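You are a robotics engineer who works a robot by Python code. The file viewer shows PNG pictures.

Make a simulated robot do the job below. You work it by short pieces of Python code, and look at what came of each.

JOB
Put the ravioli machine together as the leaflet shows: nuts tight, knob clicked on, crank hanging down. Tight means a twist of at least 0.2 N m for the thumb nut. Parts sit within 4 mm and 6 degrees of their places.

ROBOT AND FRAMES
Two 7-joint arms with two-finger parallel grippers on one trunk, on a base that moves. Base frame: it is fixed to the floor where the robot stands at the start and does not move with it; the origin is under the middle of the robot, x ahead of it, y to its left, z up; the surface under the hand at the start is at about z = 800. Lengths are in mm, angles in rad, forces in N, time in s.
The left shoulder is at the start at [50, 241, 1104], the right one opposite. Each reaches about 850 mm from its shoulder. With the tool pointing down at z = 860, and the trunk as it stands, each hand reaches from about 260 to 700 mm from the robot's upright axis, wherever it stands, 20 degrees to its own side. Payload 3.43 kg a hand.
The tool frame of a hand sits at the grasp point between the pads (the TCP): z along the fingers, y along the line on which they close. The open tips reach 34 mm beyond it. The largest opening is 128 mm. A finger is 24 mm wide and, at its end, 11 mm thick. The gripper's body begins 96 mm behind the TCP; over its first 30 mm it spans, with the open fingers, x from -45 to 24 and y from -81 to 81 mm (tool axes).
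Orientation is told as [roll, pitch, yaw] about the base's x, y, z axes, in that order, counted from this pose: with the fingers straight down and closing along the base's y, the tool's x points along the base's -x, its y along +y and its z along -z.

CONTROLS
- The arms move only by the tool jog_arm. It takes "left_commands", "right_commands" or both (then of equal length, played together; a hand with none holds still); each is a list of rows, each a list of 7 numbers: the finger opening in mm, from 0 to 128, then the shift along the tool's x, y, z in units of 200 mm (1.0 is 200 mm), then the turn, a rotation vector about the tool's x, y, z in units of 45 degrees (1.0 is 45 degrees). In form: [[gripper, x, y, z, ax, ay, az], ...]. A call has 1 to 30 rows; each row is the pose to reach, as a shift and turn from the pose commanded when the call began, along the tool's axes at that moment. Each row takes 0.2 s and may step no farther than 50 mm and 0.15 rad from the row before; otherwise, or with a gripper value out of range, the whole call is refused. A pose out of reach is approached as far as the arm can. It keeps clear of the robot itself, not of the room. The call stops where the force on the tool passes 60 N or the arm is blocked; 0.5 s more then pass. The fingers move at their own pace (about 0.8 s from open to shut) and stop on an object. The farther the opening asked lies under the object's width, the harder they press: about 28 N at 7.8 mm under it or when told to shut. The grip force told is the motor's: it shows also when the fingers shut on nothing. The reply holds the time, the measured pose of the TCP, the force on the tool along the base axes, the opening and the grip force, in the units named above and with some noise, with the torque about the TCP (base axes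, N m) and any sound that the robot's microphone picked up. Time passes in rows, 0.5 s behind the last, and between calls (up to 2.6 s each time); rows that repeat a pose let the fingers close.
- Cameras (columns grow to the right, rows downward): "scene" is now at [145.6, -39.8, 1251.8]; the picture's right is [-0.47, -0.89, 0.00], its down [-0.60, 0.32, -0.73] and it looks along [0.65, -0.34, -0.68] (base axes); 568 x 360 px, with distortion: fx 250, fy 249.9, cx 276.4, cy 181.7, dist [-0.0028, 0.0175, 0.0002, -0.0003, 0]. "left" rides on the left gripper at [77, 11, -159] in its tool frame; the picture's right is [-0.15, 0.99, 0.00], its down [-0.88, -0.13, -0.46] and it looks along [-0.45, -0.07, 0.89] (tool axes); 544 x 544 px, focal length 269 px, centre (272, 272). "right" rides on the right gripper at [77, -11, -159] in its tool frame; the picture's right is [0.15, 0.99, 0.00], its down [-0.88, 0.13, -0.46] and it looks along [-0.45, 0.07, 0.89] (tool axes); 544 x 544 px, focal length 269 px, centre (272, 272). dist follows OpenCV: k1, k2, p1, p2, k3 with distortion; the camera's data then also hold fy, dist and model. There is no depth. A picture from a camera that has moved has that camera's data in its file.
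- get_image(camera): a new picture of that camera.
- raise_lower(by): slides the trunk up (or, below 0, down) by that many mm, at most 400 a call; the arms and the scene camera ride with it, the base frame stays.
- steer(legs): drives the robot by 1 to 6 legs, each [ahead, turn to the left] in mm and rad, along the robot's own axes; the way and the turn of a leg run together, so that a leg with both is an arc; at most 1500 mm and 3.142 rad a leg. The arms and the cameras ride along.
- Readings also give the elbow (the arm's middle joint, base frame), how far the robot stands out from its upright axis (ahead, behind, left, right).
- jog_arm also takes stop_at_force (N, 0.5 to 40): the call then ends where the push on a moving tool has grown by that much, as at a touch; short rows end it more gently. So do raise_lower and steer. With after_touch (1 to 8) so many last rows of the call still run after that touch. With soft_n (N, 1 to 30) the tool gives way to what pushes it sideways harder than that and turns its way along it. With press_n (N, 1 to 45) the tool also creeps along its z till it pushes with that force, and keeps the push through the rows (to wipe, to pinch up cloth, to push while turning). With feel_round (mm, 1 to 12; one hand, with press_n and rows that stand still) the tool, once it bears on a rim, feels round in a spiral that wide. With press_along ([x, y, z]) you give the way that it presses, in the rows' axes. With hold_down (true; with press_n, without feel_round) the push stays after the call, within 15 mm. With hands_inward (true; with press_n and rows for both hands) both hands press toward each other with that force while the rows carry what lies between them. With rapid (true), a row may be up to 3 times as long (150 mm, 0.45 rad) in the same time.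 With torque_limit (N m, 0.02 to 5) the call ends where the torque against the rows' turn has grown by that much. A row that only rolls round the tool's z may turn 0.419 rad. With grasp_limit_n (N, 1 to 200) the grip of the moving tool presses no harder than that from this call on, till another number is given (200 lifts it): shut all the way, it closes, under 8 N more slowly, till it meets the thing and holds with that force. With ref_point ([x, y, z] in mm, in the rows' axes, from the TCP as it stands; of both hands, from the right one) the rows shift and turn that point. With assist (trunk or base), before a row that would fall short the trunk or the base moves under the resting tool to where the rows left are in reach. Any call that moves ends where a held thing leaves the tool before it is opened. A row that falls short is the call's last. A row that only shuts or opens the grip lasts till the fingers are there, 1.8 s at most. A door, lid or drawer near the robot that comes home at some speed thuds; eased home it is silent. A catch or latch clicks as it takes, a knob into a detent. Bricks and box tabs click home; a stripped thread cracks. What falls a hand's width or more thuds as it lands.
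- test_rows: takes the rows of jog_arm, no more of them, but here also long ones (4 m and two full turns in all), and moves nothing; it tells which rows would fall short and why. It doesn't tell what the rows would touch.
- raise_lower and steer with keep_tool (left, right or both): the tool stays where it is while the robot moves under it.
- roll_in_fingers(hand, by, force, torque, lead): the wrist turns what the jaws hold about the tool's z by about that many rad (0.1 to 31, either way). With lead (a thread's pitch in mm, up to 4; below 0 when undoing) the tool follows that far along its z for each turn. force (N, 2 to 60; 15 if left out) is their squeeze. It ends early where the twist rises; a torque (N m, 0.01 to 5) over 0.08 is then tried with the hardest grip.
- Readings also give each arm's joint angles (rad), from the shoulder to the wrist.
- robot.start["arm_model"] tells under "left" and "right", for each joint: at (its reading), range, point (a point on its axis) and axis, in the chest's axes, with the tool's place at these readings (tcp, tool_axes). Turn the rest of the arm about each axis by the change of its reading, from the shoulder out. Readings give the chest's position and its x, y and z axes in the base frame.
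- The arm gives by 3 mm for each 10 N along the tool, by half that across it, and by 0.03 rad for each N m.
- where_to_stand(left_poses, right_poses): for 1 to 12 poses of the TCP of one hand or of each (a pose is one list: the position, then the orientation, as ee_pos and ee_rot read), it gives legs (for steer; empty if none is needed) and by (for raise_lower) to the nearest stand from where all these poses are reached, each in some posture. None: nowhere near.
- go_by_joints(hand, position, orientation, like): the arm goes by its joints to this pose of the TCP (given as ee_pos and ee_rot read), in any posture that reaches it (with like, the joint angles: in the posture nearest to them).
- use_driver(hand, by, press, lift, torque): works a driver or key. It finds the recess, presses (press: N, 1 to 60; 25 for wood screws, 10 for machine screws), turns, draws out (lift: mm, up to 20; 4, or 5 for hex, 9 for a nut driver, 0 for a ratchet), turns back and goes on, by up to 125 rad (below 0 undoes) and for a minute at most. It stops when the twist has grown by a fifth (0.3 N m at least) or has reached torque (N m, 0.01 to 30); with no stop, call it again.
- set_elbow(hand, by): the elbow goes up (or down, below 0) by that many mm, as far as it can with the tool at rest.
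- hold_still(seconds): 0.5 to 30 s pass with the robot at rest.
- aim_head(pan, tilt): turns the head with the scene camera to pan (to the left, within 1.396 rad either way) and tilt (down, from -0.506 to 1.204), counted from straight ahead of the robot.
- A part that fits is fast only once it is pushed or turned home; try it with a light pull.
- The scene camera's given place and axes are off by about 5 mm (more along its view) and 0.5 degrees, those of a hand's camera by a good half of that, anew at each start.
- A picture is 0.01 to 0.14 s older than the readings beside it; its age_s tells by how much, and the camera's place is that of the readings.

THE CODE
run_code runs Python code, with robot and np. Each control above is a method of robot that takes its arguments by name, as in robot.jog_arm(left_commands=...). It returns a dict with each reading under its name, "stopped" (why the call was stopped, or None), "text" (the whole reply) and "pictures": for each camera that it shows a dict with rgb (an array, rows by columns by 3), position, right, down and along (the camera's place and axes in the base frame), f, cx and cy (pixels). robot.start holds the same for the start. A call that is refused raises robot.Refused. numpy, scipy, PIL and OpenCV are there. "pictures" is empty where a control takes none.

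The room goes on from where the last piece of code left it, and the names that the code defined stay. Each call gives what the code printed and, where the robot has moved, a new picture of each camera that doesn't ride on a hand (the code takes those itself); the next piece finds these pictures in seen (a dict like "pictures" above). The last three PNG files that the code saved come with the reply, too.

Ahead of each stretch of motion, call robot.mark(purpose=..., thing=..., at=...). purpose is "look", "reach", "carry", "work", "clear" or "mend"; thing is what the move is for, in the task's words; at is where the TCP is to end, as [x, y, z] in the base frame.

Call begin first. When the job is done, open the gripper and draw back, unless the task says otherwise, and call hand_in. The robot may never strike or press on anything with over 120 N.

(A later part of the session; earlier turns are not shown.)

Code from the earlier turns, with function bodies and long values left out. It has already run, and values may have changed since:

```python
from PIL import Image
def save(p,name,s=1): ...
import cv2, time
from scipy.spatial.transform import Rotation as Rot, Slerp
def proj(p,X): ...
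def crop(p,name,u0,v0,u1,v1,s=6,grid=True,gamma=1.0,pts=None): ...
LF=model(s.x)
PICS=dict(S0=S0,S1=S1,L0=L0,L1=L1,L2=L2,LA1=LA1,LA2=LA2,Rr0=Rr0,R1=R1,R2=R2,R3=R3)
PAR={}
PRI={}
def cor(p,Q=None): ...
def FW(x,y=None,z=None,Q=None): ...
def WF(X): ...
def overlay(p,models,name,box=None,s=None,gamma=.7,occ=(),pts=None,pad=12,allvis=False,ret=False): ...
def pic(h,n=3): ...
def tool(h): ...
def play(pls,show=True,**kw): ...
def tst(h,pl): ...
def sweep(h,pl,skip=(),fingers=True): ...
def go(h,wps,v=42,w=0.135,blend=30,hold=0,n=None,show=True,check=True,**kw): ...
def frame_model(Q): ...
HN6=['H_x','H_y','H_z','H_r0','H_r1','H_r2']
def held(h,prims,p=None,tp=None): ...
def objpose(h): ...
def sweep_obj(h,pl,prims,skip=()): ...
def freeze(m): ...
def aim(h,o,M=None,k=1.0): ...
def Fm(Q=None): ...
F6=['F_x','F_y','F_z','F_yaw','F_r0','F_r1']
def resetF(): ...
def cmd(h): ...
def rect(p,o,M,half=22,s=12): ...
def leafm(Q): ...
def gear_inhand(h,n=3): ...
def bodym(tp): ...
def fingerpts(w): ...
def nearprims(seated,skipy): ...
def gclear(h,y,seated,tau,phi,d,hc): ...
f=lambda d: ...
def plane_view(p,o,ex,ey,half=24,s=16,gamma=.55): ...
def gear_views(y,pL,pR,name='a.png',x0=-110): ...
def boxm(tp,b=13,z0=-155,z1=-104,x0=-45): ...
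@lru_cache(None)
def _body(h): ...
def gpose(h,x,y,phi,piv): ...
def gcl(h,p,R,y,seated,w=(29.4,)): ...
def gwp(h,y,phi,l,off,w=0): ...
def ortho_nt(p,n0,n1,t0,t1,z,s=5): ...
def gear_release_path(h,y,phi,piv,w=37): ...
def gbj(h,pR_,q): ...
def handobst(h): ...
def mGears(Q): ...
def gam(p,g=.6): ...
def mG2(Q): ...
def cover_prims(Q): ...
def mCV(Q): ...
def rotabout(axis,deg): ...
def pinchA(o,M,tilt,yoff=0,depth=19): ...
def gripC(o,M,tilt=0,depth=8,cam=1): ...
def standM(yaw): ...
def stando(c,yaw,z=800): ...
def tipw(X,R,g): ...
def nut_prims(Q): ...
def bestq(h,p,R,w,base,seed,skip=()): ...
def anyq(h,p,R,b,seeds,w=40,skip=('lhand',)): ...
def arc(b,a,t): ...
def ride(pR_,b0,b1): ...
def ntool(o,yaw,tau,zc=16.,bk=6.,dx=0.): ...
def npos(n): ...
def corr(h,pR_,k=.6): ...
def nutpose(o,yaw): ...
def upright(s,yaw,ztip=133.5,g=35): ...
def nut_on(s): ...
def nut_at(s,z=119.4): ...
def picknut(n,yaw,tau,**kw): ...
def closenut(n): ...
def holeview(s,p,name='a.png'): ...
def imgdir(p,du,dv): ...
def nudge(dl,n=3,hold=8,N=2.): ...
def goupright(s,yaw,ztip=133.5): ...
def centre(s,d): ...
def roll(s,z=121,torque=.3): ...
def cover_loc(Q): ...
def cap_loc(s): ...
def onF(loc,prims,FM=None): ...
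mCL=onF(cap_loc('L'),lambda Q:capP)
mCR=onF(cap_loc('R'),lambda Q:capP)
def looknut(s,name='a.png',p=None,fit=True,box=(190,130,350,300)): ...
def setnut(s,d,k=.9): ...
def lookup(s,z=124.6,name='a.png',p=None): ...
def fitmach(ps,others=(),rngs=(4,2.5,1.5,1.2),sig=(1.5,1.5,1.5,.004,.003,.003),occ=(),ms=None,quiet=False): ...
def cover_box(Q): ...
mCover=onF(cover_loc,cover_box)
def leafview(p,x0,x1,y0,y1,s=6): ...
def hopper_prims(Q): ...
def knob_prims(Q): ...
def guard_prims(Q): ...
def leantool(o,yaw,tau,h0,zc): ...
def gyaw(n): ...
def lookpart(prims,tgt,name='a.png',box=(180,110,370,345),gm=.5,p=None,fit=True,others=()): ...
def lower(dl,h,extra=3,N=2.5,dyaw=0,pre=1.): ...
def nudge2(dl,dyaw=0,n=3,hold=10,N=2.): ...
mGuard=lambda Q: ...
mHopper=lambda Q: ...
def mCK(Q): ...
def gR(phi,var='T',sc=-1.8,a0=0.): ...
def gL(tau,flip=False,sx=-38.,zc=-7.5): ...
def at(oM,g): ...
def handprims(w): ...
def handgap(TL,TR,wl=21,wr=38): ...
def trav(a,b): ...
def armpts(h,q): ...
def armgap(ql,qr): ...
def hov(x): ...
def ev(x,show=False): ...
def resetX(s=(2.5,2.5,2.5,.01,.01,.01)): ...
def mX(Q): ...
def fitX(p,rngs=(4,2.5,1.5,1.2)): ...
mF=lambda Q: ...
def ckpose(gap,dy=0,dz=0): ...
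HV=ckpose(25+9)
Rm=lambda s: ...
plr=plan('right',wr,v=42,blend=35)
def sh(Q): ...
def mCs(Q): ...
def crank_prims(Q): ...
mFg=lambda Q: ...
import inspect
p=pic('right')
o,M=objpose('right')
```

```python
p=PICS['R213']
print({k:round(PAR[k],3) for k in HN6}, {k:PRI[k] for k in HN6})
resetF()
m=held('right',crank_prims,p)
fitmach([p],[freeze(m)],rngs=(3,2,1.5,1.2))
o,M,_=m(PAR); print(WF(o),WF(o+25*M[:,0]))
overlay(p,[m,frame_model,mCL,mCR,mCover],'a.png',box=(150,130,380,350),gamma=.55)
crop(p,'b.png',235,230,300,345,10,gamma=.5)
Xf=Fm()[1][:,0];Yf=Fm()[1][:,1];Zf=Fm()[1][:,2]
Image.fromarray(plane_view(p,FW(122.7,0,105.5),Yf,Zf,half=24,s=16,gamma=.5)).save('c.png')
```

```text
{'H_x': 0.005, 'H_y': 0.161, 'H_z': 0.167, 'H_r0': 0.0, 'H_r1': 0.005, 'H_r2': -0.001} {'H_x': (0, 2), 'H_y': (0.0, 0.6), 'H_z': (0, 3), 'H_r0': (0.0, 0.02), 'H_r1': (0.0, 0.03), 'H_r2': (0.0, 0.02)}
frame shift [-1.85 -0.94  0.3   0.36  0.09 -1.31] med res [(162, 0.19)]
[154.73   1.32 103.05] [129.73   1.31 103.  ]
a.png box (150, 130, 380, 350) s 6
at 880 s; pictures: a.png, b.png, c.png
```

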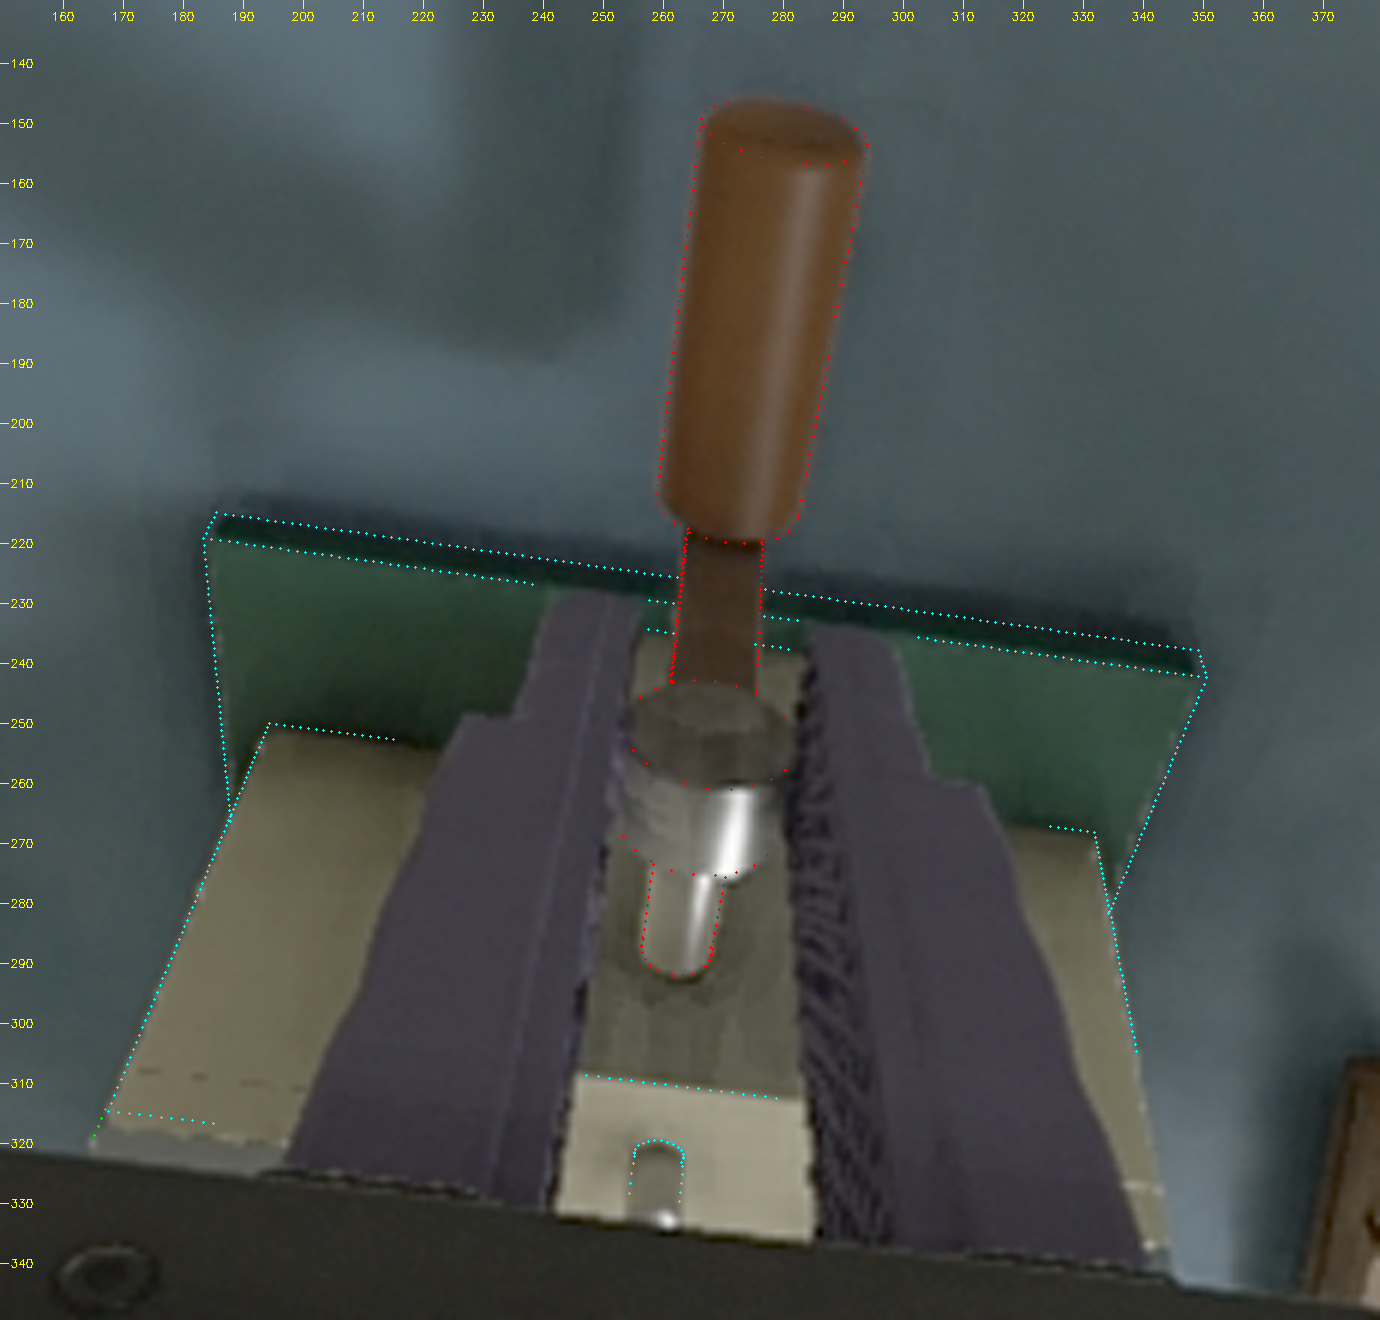

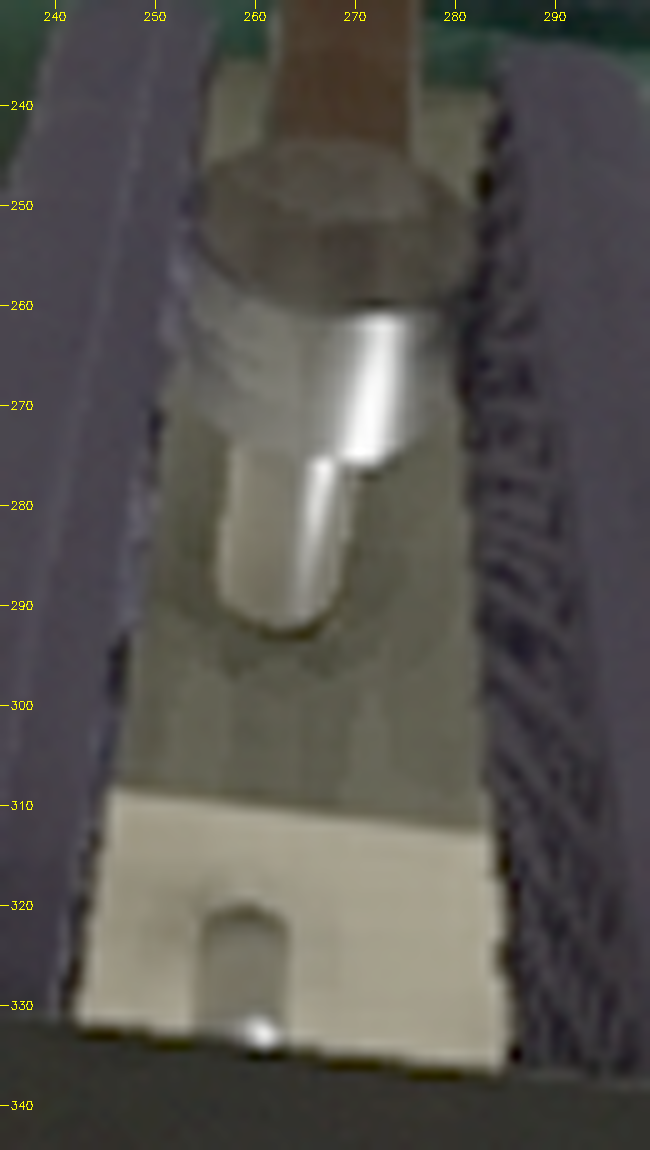

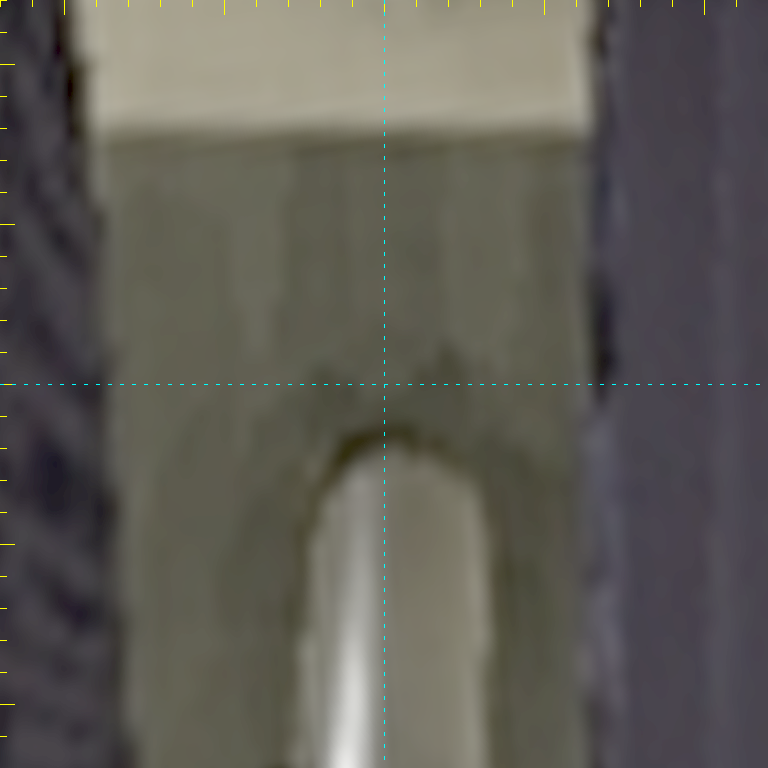

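```python
p2=pic('right',10)
im,g=rect(p2,FW(122.7,0,105.5),np.c_[Yf,Zf,np.cross(Yf,Zf)],24,16)
gr=im.astype(float).mean(2)
sub=gr[170:420,170:560]; lo,hi=np.percentile(sub,[0.5,99.5]); print(lo,hi)
out=np.clip((gr-lo+3)/(hi-lo+6),0,1)*255
out=np.repeat(out[:,:,None],3,2).astype(np.uint8).copy()
for k in range(0,768,12): out[384,k:k+4]=(0,255,255); out[k:k+4,384]=(0,255,255)
cv2.circle(out,(384,384),int(5.5*16),(255,0,0),1)
Image.fromarray(out).save('a.png')
ps=pic('scene',6); c=proj(cor(ps),FW(122.7,0,105.5)); print(c)
crop(ps,'b.png',int(c[0]-40),int(c[1]-35),int(c[0]+60),int(c[1]+45),12,gamma=.6)
```

```text
21.666666666666668 42.666666666666664
[443.43 214.09]
at 880 s; pictures: a.png, b.png
```

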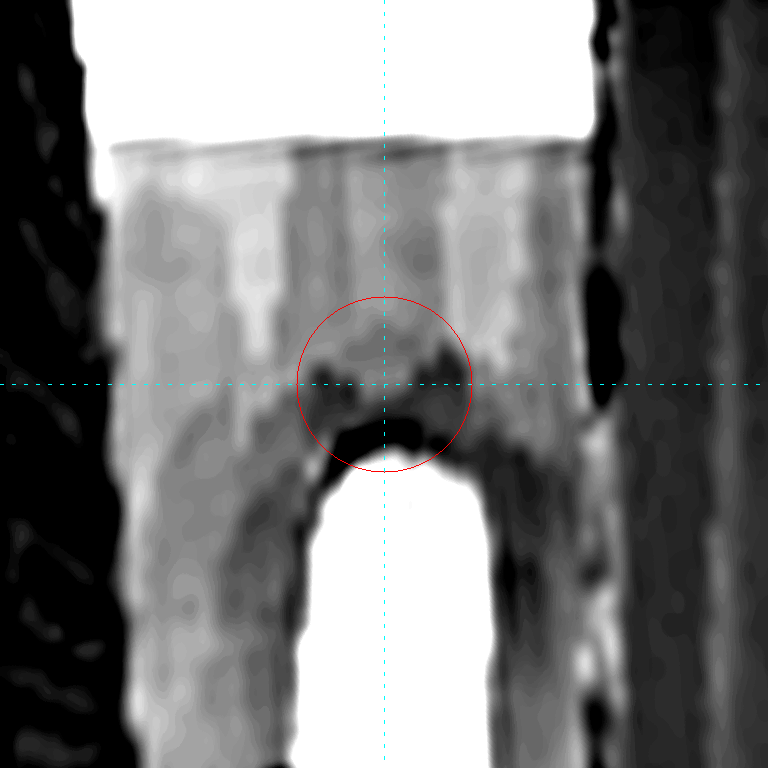

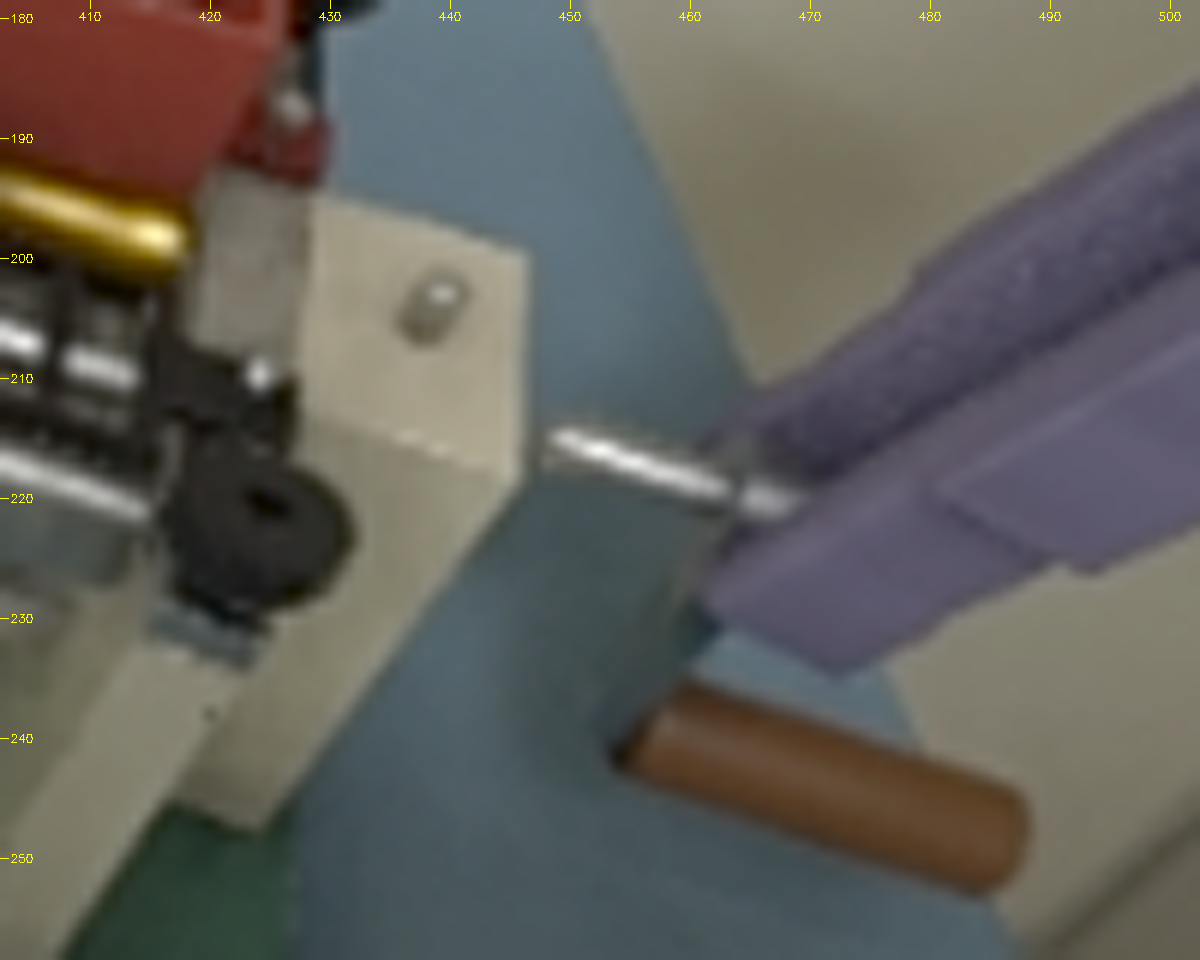

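```python
MC=np.c_[-Fm()[1][:,0],Fm()[1][:,2],Fm()[1][:,1]]
tg=aim('right',FW(122.7+28,0,105.7),MC,k=1.0)
print(tg[0]-cmd('right')[0])
r=go('right',[tg],n=3,hold=1,stop_at_force=3)
p=pic('right',8); resetF()
m=held('right',crank_prims,p); fitmach([p],[freeze(m)],rngs=(3,2,1.5,1.2))
o,M,_=m(PAR); print(WF(o),WF(o+25*M[:,0]),np.degrees(Rot.from_matrix(M@MC.T).as_rotvec())@Fm()[1])
overlay(p,[m,frame_model,mCL,mCR,mCover],'a.png',box=(215,200,320,345),gamma=.55)
def holeview(p,name):
    Xf,Yf,Zf=Fm()[1].T
    im,g=rect(p,FW(122.7,0,105.5),np.c_[Yf,Zf,np.cross(Yf,Zf)],24,16)
    gr=im.astype(float).mean(2); sub=gr[170:420,170:560]; lo,hi=np.percentile(sub,[0.5,97])
    out=np.clip((gr-lo+3)/(hi-lo+12),0,1)*255
    out=np.repeat(out[:,:,None],3,2).astype(np.uint8).copy()
    for k in range(0,768,12): out[384,k:k+4]=(0,255,255); out[k:k+4,384]=(0,255,255)
    cv2.circle(out,(384,384),int(5.5*16),(255,0,0),1); Image.fromarray(out).save(name)
holeview(p,'b.png')
```

```text
[0.94 4.06 2.6 ]
R t 880.6 p [550.6, -753.7, 929.0] r [0.01, -0.273, 1.037] F [0.1, 0.6, -0.5] T [-0.01, -0.01, 0.01] w 20.7 g 27.3 stop: None
   > right joints allow a turn about the tool's z of: [1.745, -5.411]
   > stops so far: 1
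   err [ 0.5  -1.59 -1.36] [6.7  1.03 0.76]
frame shift [-1.67 -2.14  0.    0.74  0.18 -1.61] med res [(199, 0.22), (2, 0.51)]
[150.96  -0.11 106.5 ] [125.96  -0.12 106.58] [-0.52  0.18  0.06]
a.png box (215, 200, 320, 345) s 9
at 881 s; pictures: scene, a.png, b.png
```

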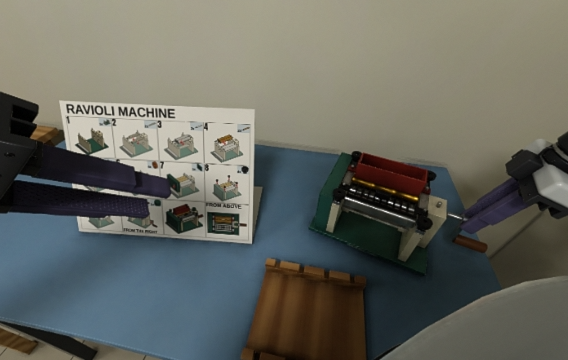

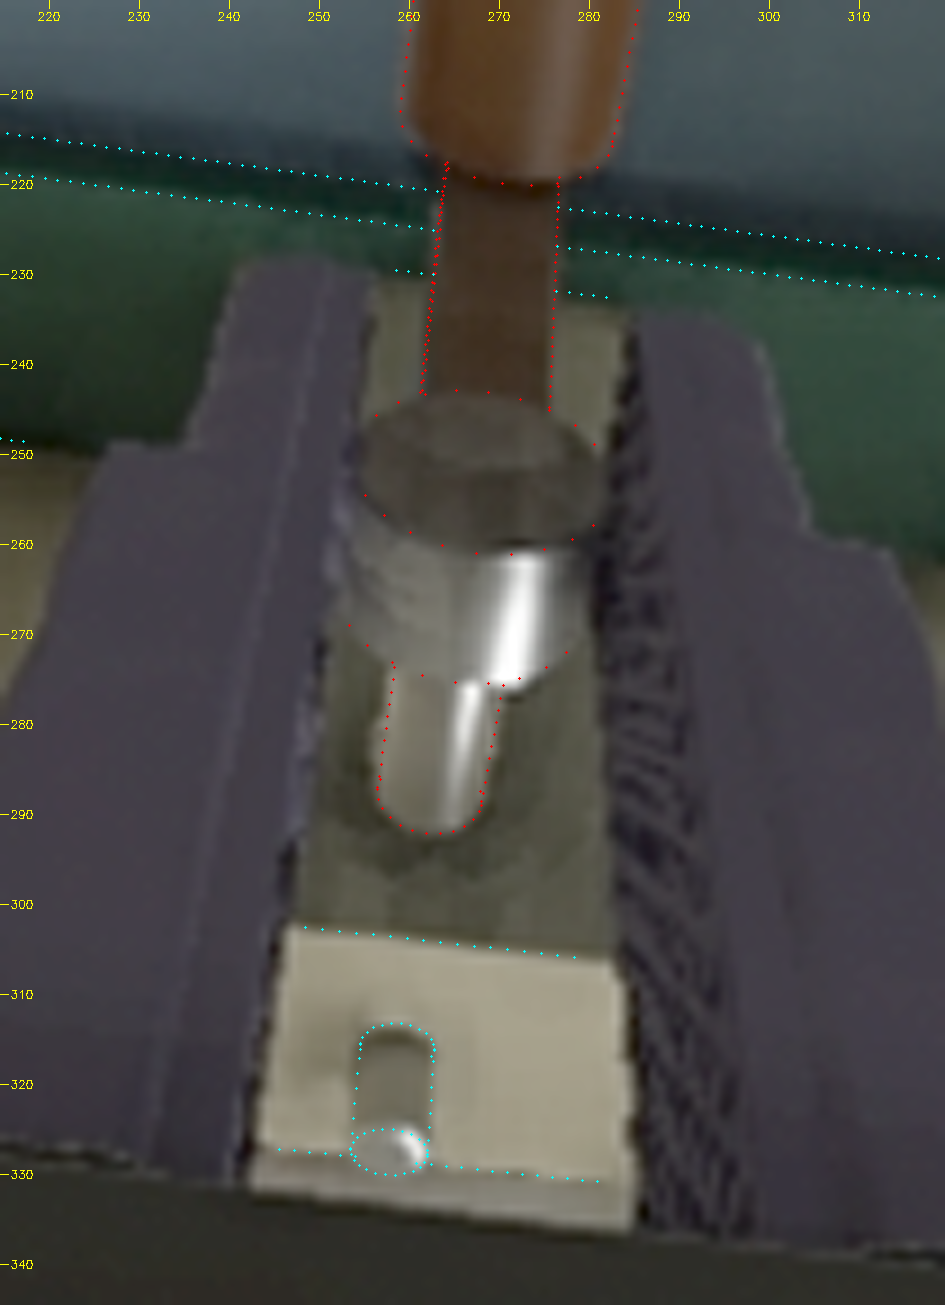

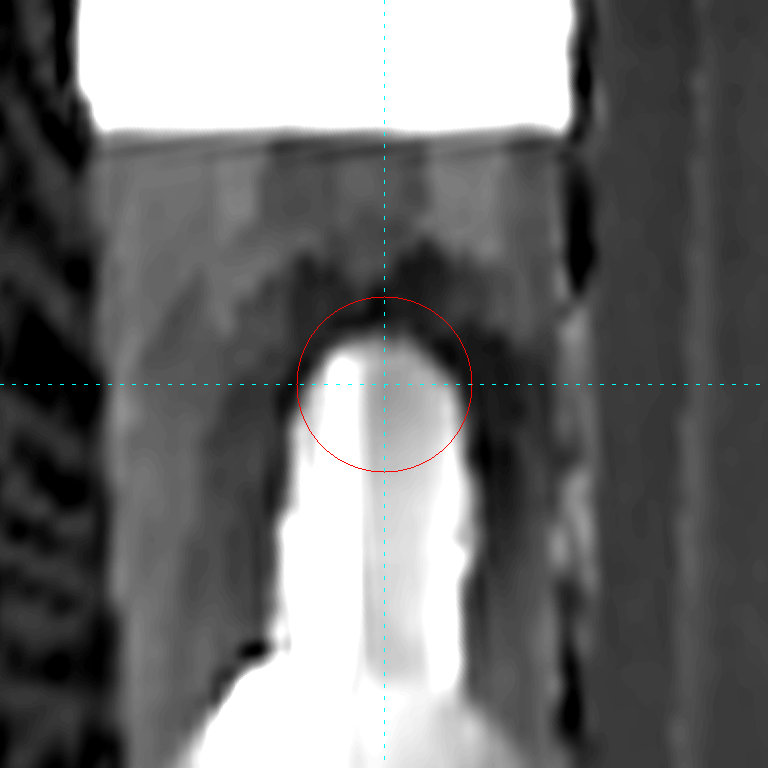

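```python
sv={n:PAR[n] for n in F6}
resetF()
C=[]
for n,p in PICS.items():
    try:
        pc=cor(p); c=WF(np.array(pc['position']))
        d=c-np.array([122.7,0,105.5]); cosv=d[0]/np.linalg.norm(d); uv=proj(pc,FW(122.7,0,105.5))
        if cosv>.05 and 0<uv[0]<p['rgb'].shape[1] and 0<uv[1]<p['rgb'].shape[0]: C.append((n,round(cosv,2),int(np.linalg.norm(d)),uv.round()))
    except Exception as e: print(n,e)
for c in C: print(c)
print(list(PICS)[:60])
```

```text
('R107', np.float64(0.15), 277, array([ 64., 482.]))
('R144', np.float64(0.13), 240, array([367., 206.]))
('R145', np.float64(0.11), 244, array([370., 224.]))
('R156', np.float64(0.11), 227, array([207., 142.]))
('R157', np.float64(0.09), 222, array([223., 132.]))
('R213', np.float64(0.74), 232, array([261., 297.]))
('R214', np.float64(0.74), 232, array([261., 297.]))
('R216', np.float64(0.73), 232, array([261., 292.]))
['S0', 'S1', 'L0', 'L1', 'L2', 'LA1', 'LA2', 'Rr0', 'R1', 'R2', 'R3', 'R11', 'R12', 'S13', 'L14', 'R15', 'R16', 'S17', 'R18', 'R19', 'R20', 'R21', 'R22', 'R23', 'R24', 'L25', 'R26', 'R27', 'R28', 'R29', 'R30', 'R31', 'R32', 'R33', 'R34', 'R35', 'R36', 'R37', 'R38', 'R39', 'R40', 'R41', 'R42', 'R43', 'R44', 'R45', 'R46', 'R47', 'R48', 'R49', 'R50', 'S51', 'R52', 'R53', 'R54', 'R55', 'S56', 'R57', 'L58', 'R59']
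at 881 s; pictures: none, as the robot has not moved
```

```python
ims=[]
for n in ['R144','R145','R156','R157','R107','R214']:
    p=PICS[n]; resetF()
    try: fitmach([p],rngs=(3,2,1.5),ms=[frame_model],quiet=True)
    except Exception as e: print(n,e)
    Xf,Yf,Zf=Fm()[1].T
    im=plane_view(p,FW(122.7,0,95),Yf,Zf,half=36,s=6,gamma=.5); cv2.putText(im,n,(20,40),0,1,(255,0,0),2); ims.append(im)
Image.fromarray(np.vstack([np.hstack(ims[:3]),np.hstack(ims[3:])])).save('a.png')
for n in F6: PAR[n]=sv[n]
print([k for k in PAR if 'h' in k.lower()][:80])
```

```text
['right_r0', 'right_t0', 'right_r1', 'right_t1', 'right_r2', 'right_t2', 'h_gear', 'h_scr', 'h_cap', 'h_nut', 'hw', 'hb', 'xh', 'yh', 'hh', 'hl', 'hg', 'rH', 'sh', 'shr', 'ch', 'Lh', 'hb0', 'H_x', 'H_y', 'H_z', 'H_r0', 'H_r1', 'H_r2', 'right_fy', 'chr', 'vH', 'uH', 'uh', 'bH', 'cvH', 'GD_eH', 'GD_hx', 'GD_hr', 'GD_bH', 'HP_x', 'HP_y', 'HP_yaw', 'HP_L', 'HP_W', 'HP_z0', 'HP_H', 'HP_T', 'HP_eL', 'HP_eW', 'HP_eH', 'HP_hr', 'KN_H', 'CK_h']
at 881 s; pictures: a.png
```

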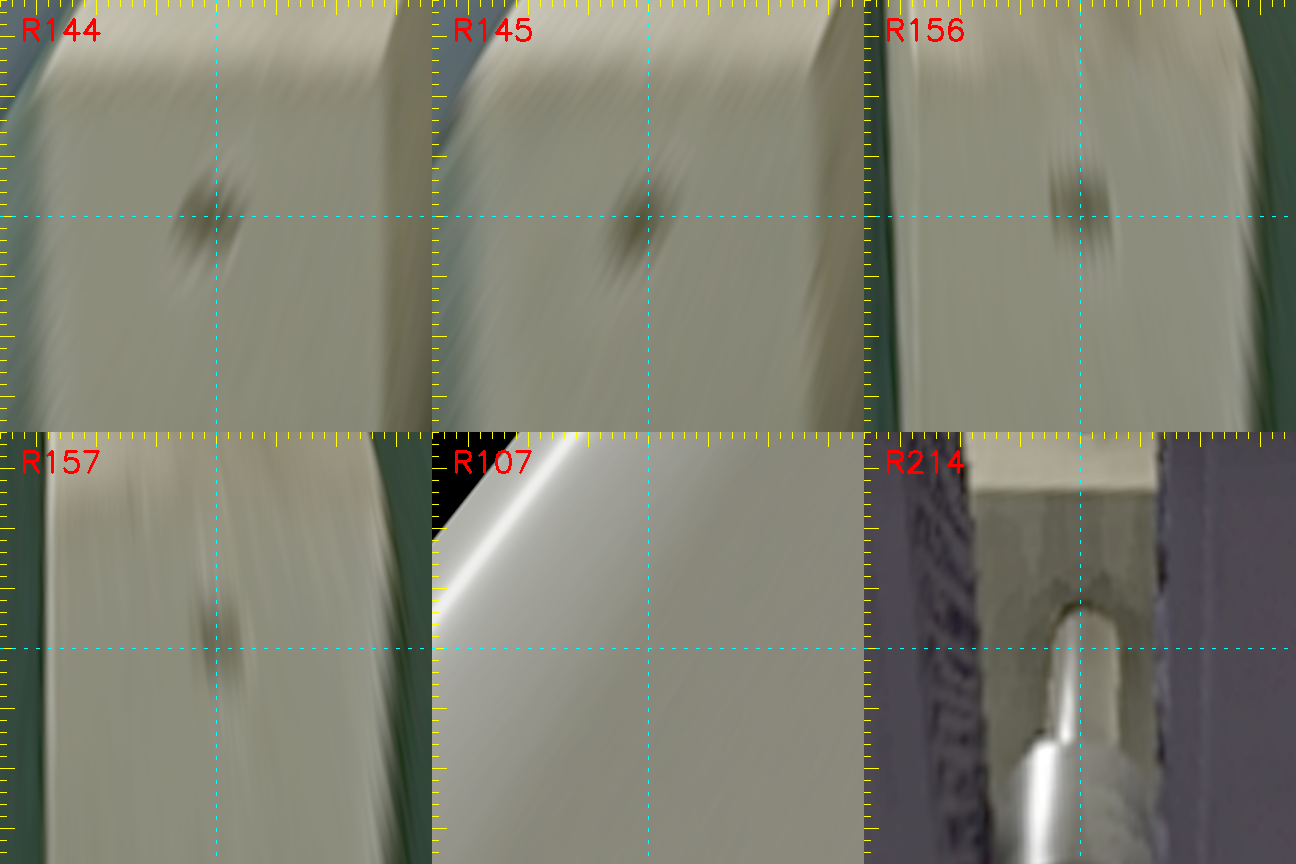

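```python
print({k:round(PAR[k],2) for k in ['hw','dn','wn','hh','xh','yh','hb','y1','y2','xk','lk','rH','sh','shr'] if k in PAR})
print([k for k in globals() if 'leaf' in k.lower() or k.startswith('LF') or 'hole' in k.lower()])
import os,glob
print(sorted(glob.glob('*.png'),key=os.path.getmtime)[-40:])
for n in ['S0','S1','L0','L1','L2','LA1','LA2','Rr0','R1','R2','R3']:
    print(n,PICS[n]['rgb'].shape,np.round(PICS[n]['position']))
```

```text
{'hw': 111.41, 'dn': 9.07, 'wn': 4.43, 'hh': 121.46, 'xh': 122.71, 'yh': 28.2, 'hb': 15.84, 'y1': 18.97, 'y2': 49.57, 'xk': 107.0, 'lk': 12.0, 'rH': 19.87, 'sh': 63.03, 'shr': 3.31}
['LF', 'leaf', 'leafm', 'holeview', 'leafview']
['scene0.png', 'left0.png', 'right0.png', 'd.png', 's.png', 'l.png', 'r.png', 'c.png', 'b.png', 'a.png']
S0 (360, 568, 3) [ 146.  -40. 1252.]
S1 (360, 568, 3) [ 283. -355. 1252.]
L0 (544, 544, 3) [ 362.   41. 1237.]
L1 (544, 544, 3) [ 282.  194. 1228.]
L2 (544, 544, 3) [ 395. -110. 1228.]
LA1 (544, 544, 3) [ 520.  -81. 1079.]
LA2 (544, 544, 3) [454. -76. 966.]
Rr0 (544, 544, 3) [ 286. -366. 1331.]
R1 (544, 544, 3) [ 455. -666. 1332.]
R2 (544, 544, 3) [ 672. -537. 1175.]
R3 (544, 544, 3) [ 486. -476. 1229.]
at 881 s; pictures: none, as the robot has not moved
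```

```python
print(LF if not hasattr(LF,'shape') else LF.shape)
Image.fromarray(gam(PICS['LA2'],.8)['rgb']).resize((1088,1088),Image.LANCZOS).save('a.png')
Image.fromarray(gam(PICS['LA1'],.8)['rgb']).resize((1088,1088),Image.LANCZOS).save('b.png')
```

```text
(4, 3)
at 881 s; pictures: a.png, b.png
```

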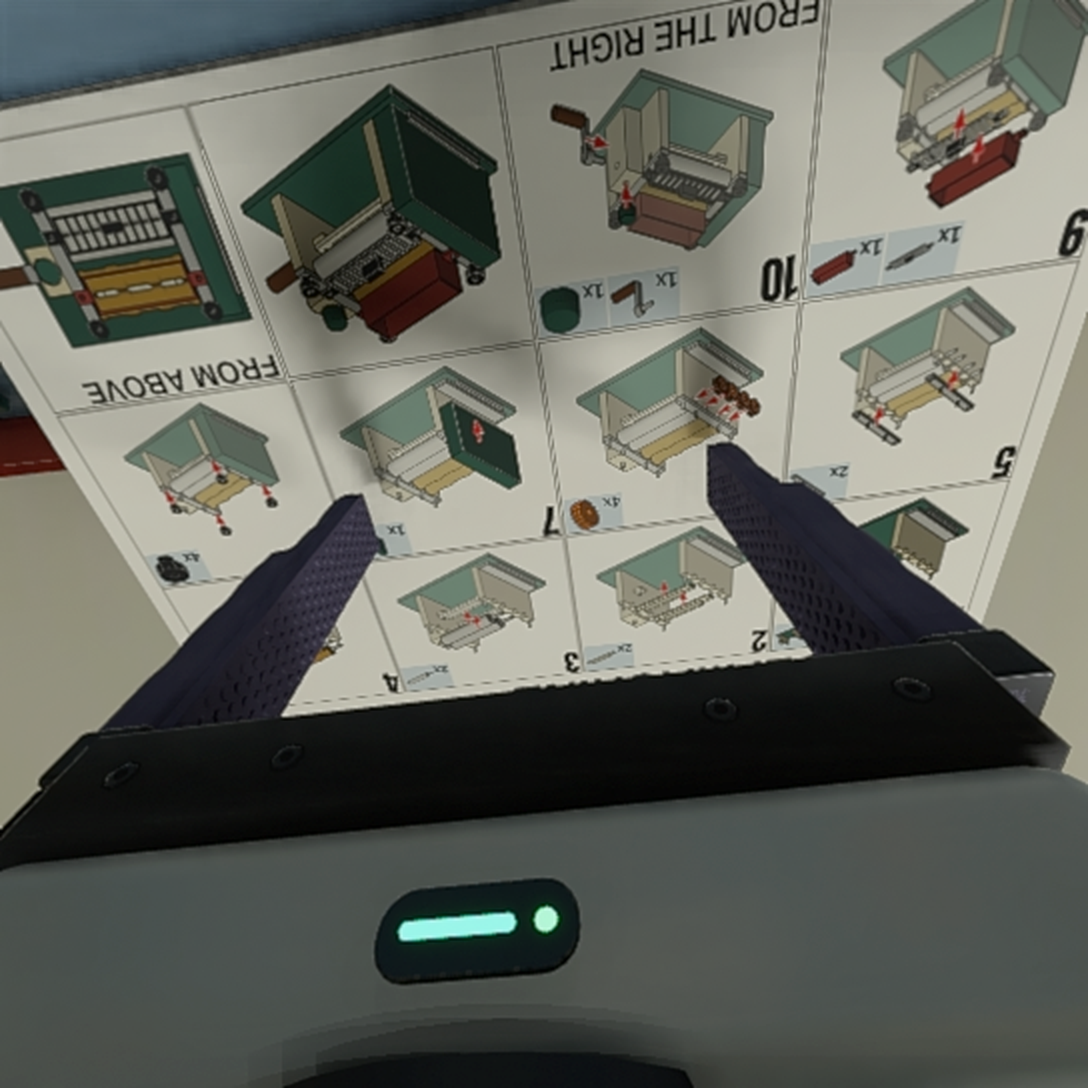

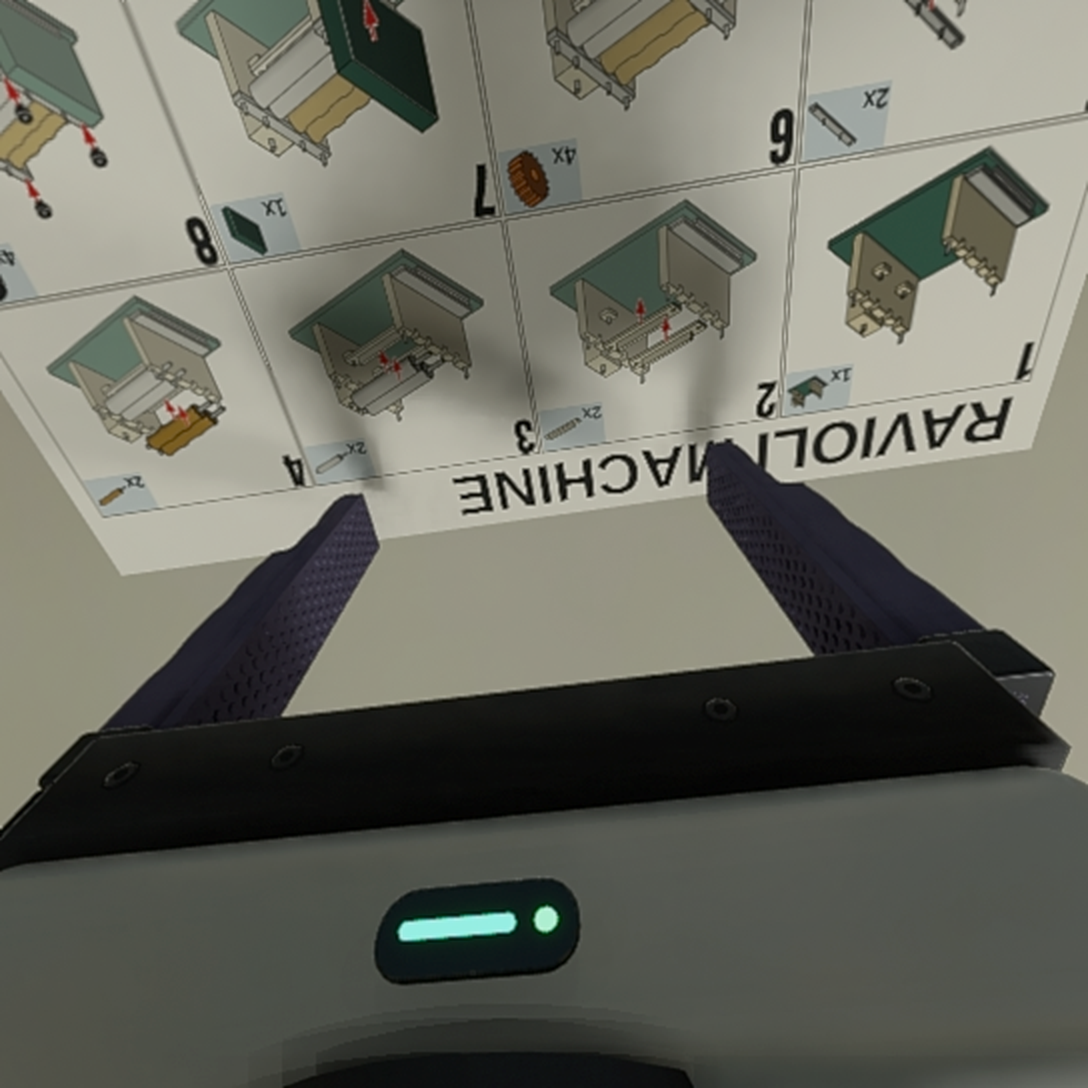

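```python
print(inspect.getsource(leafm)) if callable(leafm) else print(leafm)
print(LF)
p=PICS['LA2']
# homography from the panel frame's corners (2x picture coordinates)
src=np.array([[799,303],[537,340],[497,48],[826,-8]],float)/2
crop(p,'a.png',270,25,400,135,10,gamma=.9)
```

```text
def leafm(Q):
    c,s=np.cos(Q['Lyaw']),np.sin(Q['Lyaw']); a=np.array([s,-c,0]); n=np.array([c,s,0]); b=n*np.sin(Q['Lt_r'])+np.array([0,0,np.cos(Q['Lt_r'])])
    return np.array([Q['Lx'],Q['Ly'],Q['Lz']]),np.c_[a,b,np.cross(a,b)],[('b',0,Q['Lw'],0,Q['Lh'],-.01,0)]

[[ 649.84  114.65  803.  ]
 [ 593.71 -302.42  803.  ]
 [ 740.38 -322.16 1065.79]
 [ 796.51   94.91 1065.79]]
at 881 s; pictures: a.png
```

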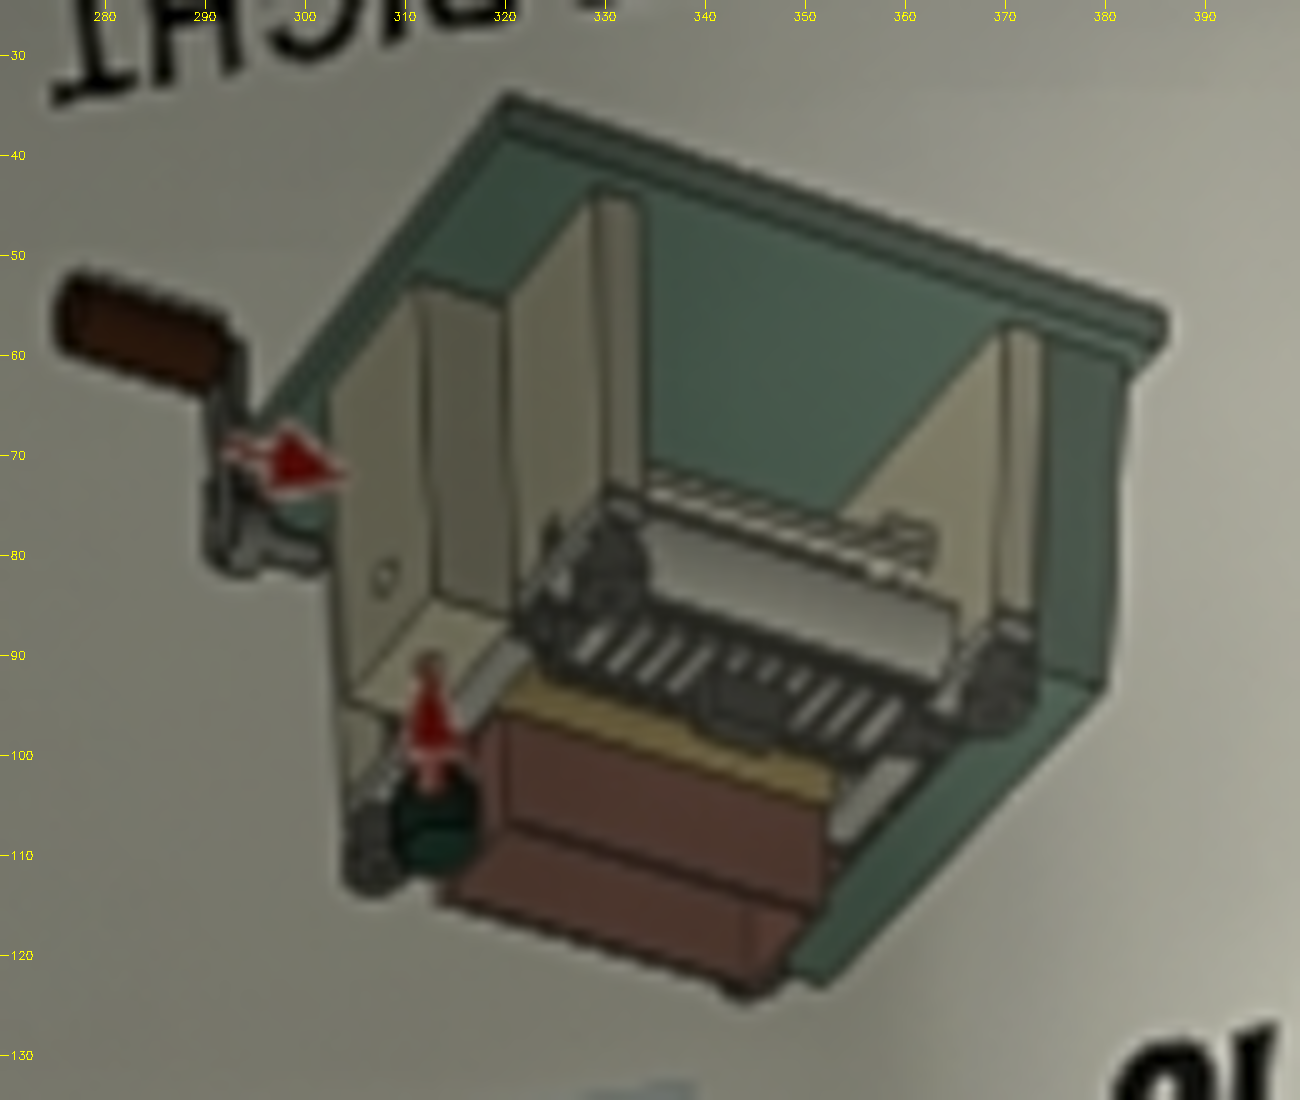

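```python
p=PICS['LA2']
s=30; crop(p,'a.png',297,46,327,100,20,gamma=.9)
src=np.array([[418,280],[330,390],[348,705],[435,595]],np.float32)
dst=np.array([[-28.2,15.84],[28.2,15.84],[28.2,121.46],[-28.2,121.46]],np.float32)
H=cv2.getPerspectiveTransform(src,dst); print(cv2.perspectiveTransform(np.array([[[384,578]]],np.float32),H))
# rectify on the leaflet plane (orthographic drawing)
o,M,_=leafm(PAR)
uv=np.array([[308,82]]); 
ims=leafview(p,170,230,25,90,s=16) if True else None
pc=cor(p)
def onplane(p,uv,o,n):
    pc=cor(p); d=np.array(pc['along'])+np.array(pc['right'])*(uv[0]-pc['cx'])/pc['f']+np.array(pc['down'])*(uv[1]-pc['cy'])/pc['f']
    c=np.array(pc['position']); return c+d*((o-c)@n)/(d@n)
c=(onplane(p,(308,82),o,M[:,2])-o)@M; print(c)
Image.fromarray(leafview(p,c[0]-22,c[0]+22,c[1]-30,c[1]+18,s=22)).save('b.png')
```

```text
[[[ 2.17 95.73]]]
[ 52.06 394.12   0.  ]
at 881 s; pictures: a.png, b.png
```

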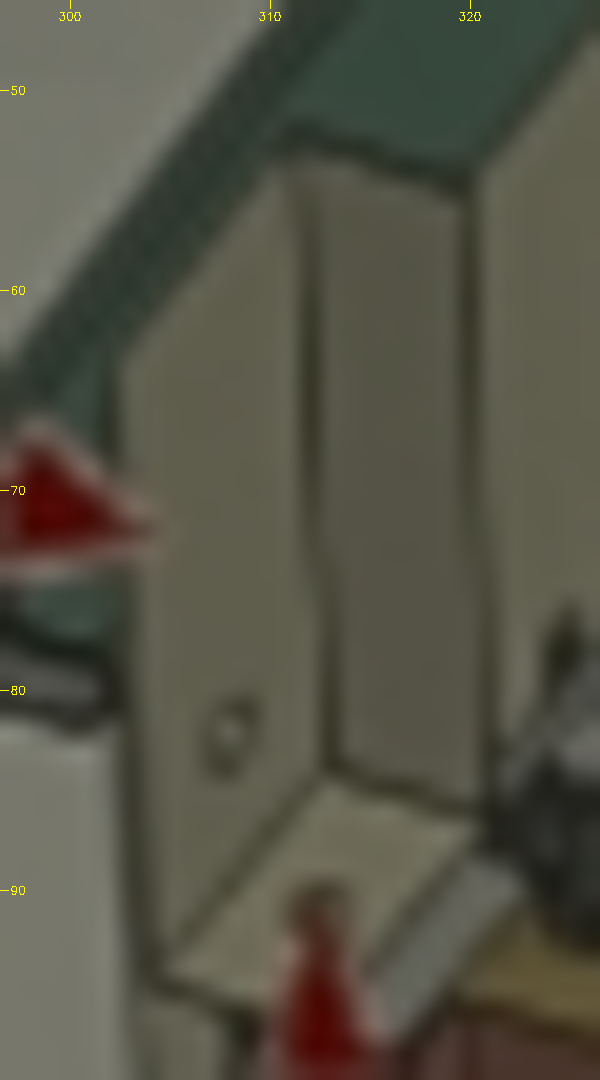

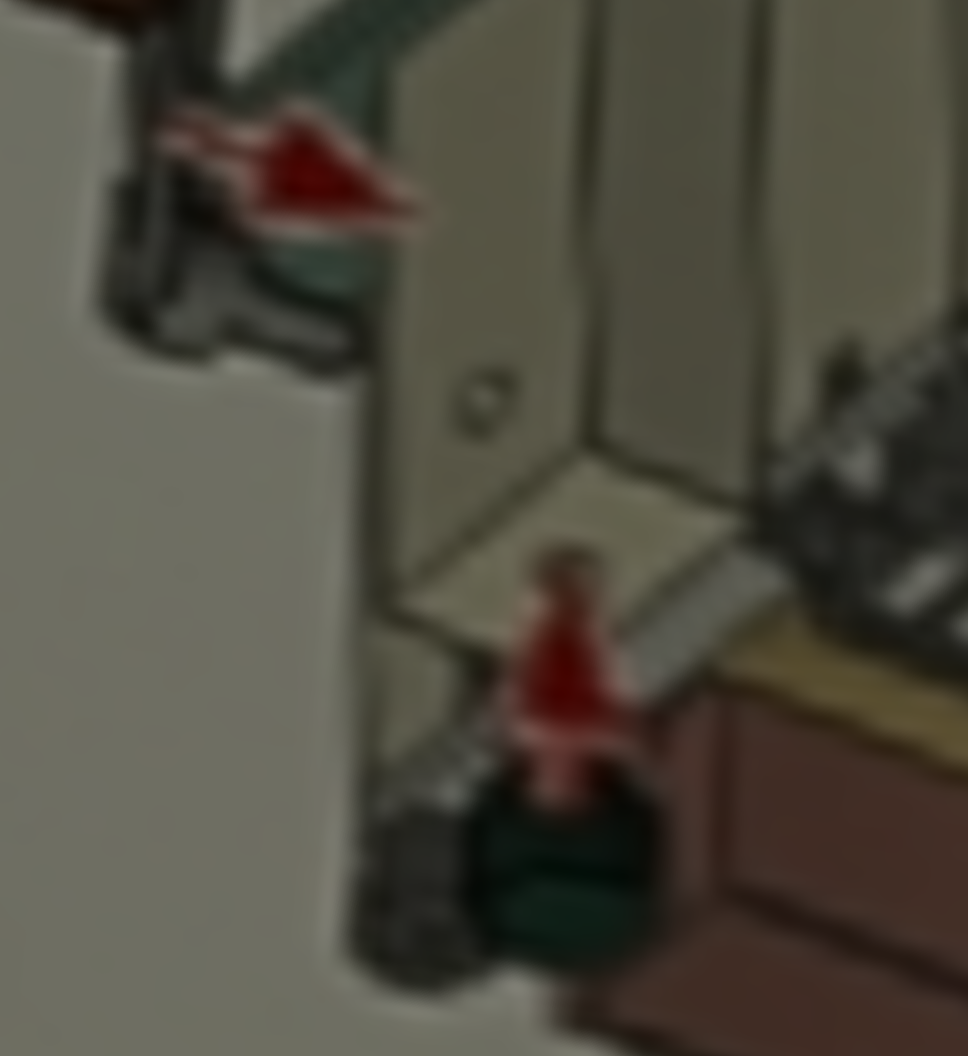

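```python
for n in F6: PAR[n]=sv[n]
MC=np.c_[-Fm()[1][:,0],Fm()[1][:,2],Fm()[1][:,1]]
tg=aim('right',FW(122.7+29,0,97.3),MC,k=1.0)
print(tg[0]-cmd('right')[0])
r=go('right',[tg],n=3,hold=1,stop_at_force=3)
p=pic('right',8); resetF()
m=held('right',crank_prims,p); fitmach([p],[freeze(m)],rngs=(3,2,1.5,1.2))
o,M,_=m(PAR); print(WF(o),WF(o+25*M[:,0]),np.degrees(Rot.from_matrix(M@MC.T).as_rotvec())@Fm()[1])
overlay(p,[m,frame_model,mCL,mCR,mCover],'a.png',box=(215,200,320,345),gamma=.55)
def holeview(p,name,z=97.3):
    Xf,Yf,Zf=Fm()[1].T
    im,g=rect(p,FW(122.7,0,z),np.c_[Yf,Zf,np.cross(Yf,Zf)],28,16)
    gr=im.astype(float).mean(2); sub=gr[200:480,240:620]; lo,hi=np.percentile(sub,[0.5,97])
    out=np.clip((gr-lo+3)/(hi-lo+12),0,1)*255
    out=np.repeat(out[:,:,None],3,2).astype(np.uint8).copy()
    for k in range(0,896,12): out[448,k:k+4]=(0,255,255); out[k:k+4,448]=(0,255,255)
    cv2.circle(out,(448,448),int(5.5*16),(255,0,0),1); Image.fromarray(out).save(name)
holeview(p,'b.png')
crop(p,'c.png',240,260,290,325,14,gamma=.5)
```

```text
[-0.44 -0.53 -9.12]
R t 881.8 p [549.5, -754.4, 920.5] r [-0.003, -0.27, 1.041] F [0.9, 0.1, -1.7] T [0.01, 0.01, 0.0] w 20.7 g 27.2 stop: None
   > right joints allow a turn about the tool's z of: [1.92, -5.236]
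   > stops so far: 1
   err [ 1.25  1.02 -0.9 ] [ 5.42 -2.7   0.66]
frame shift [-0.74 -0.35  0.68  0.32 -0.19 -1.16] med res [(161, 0.16)]
[151.06  -0.41  97.16] [126.06  -0.42  97.17] [ 0.22  0.04 -0.01]
a.png box (215, 200, 320, 345) s 9
at 882 s; pictures: scene, a.png, b.png, c.png
```

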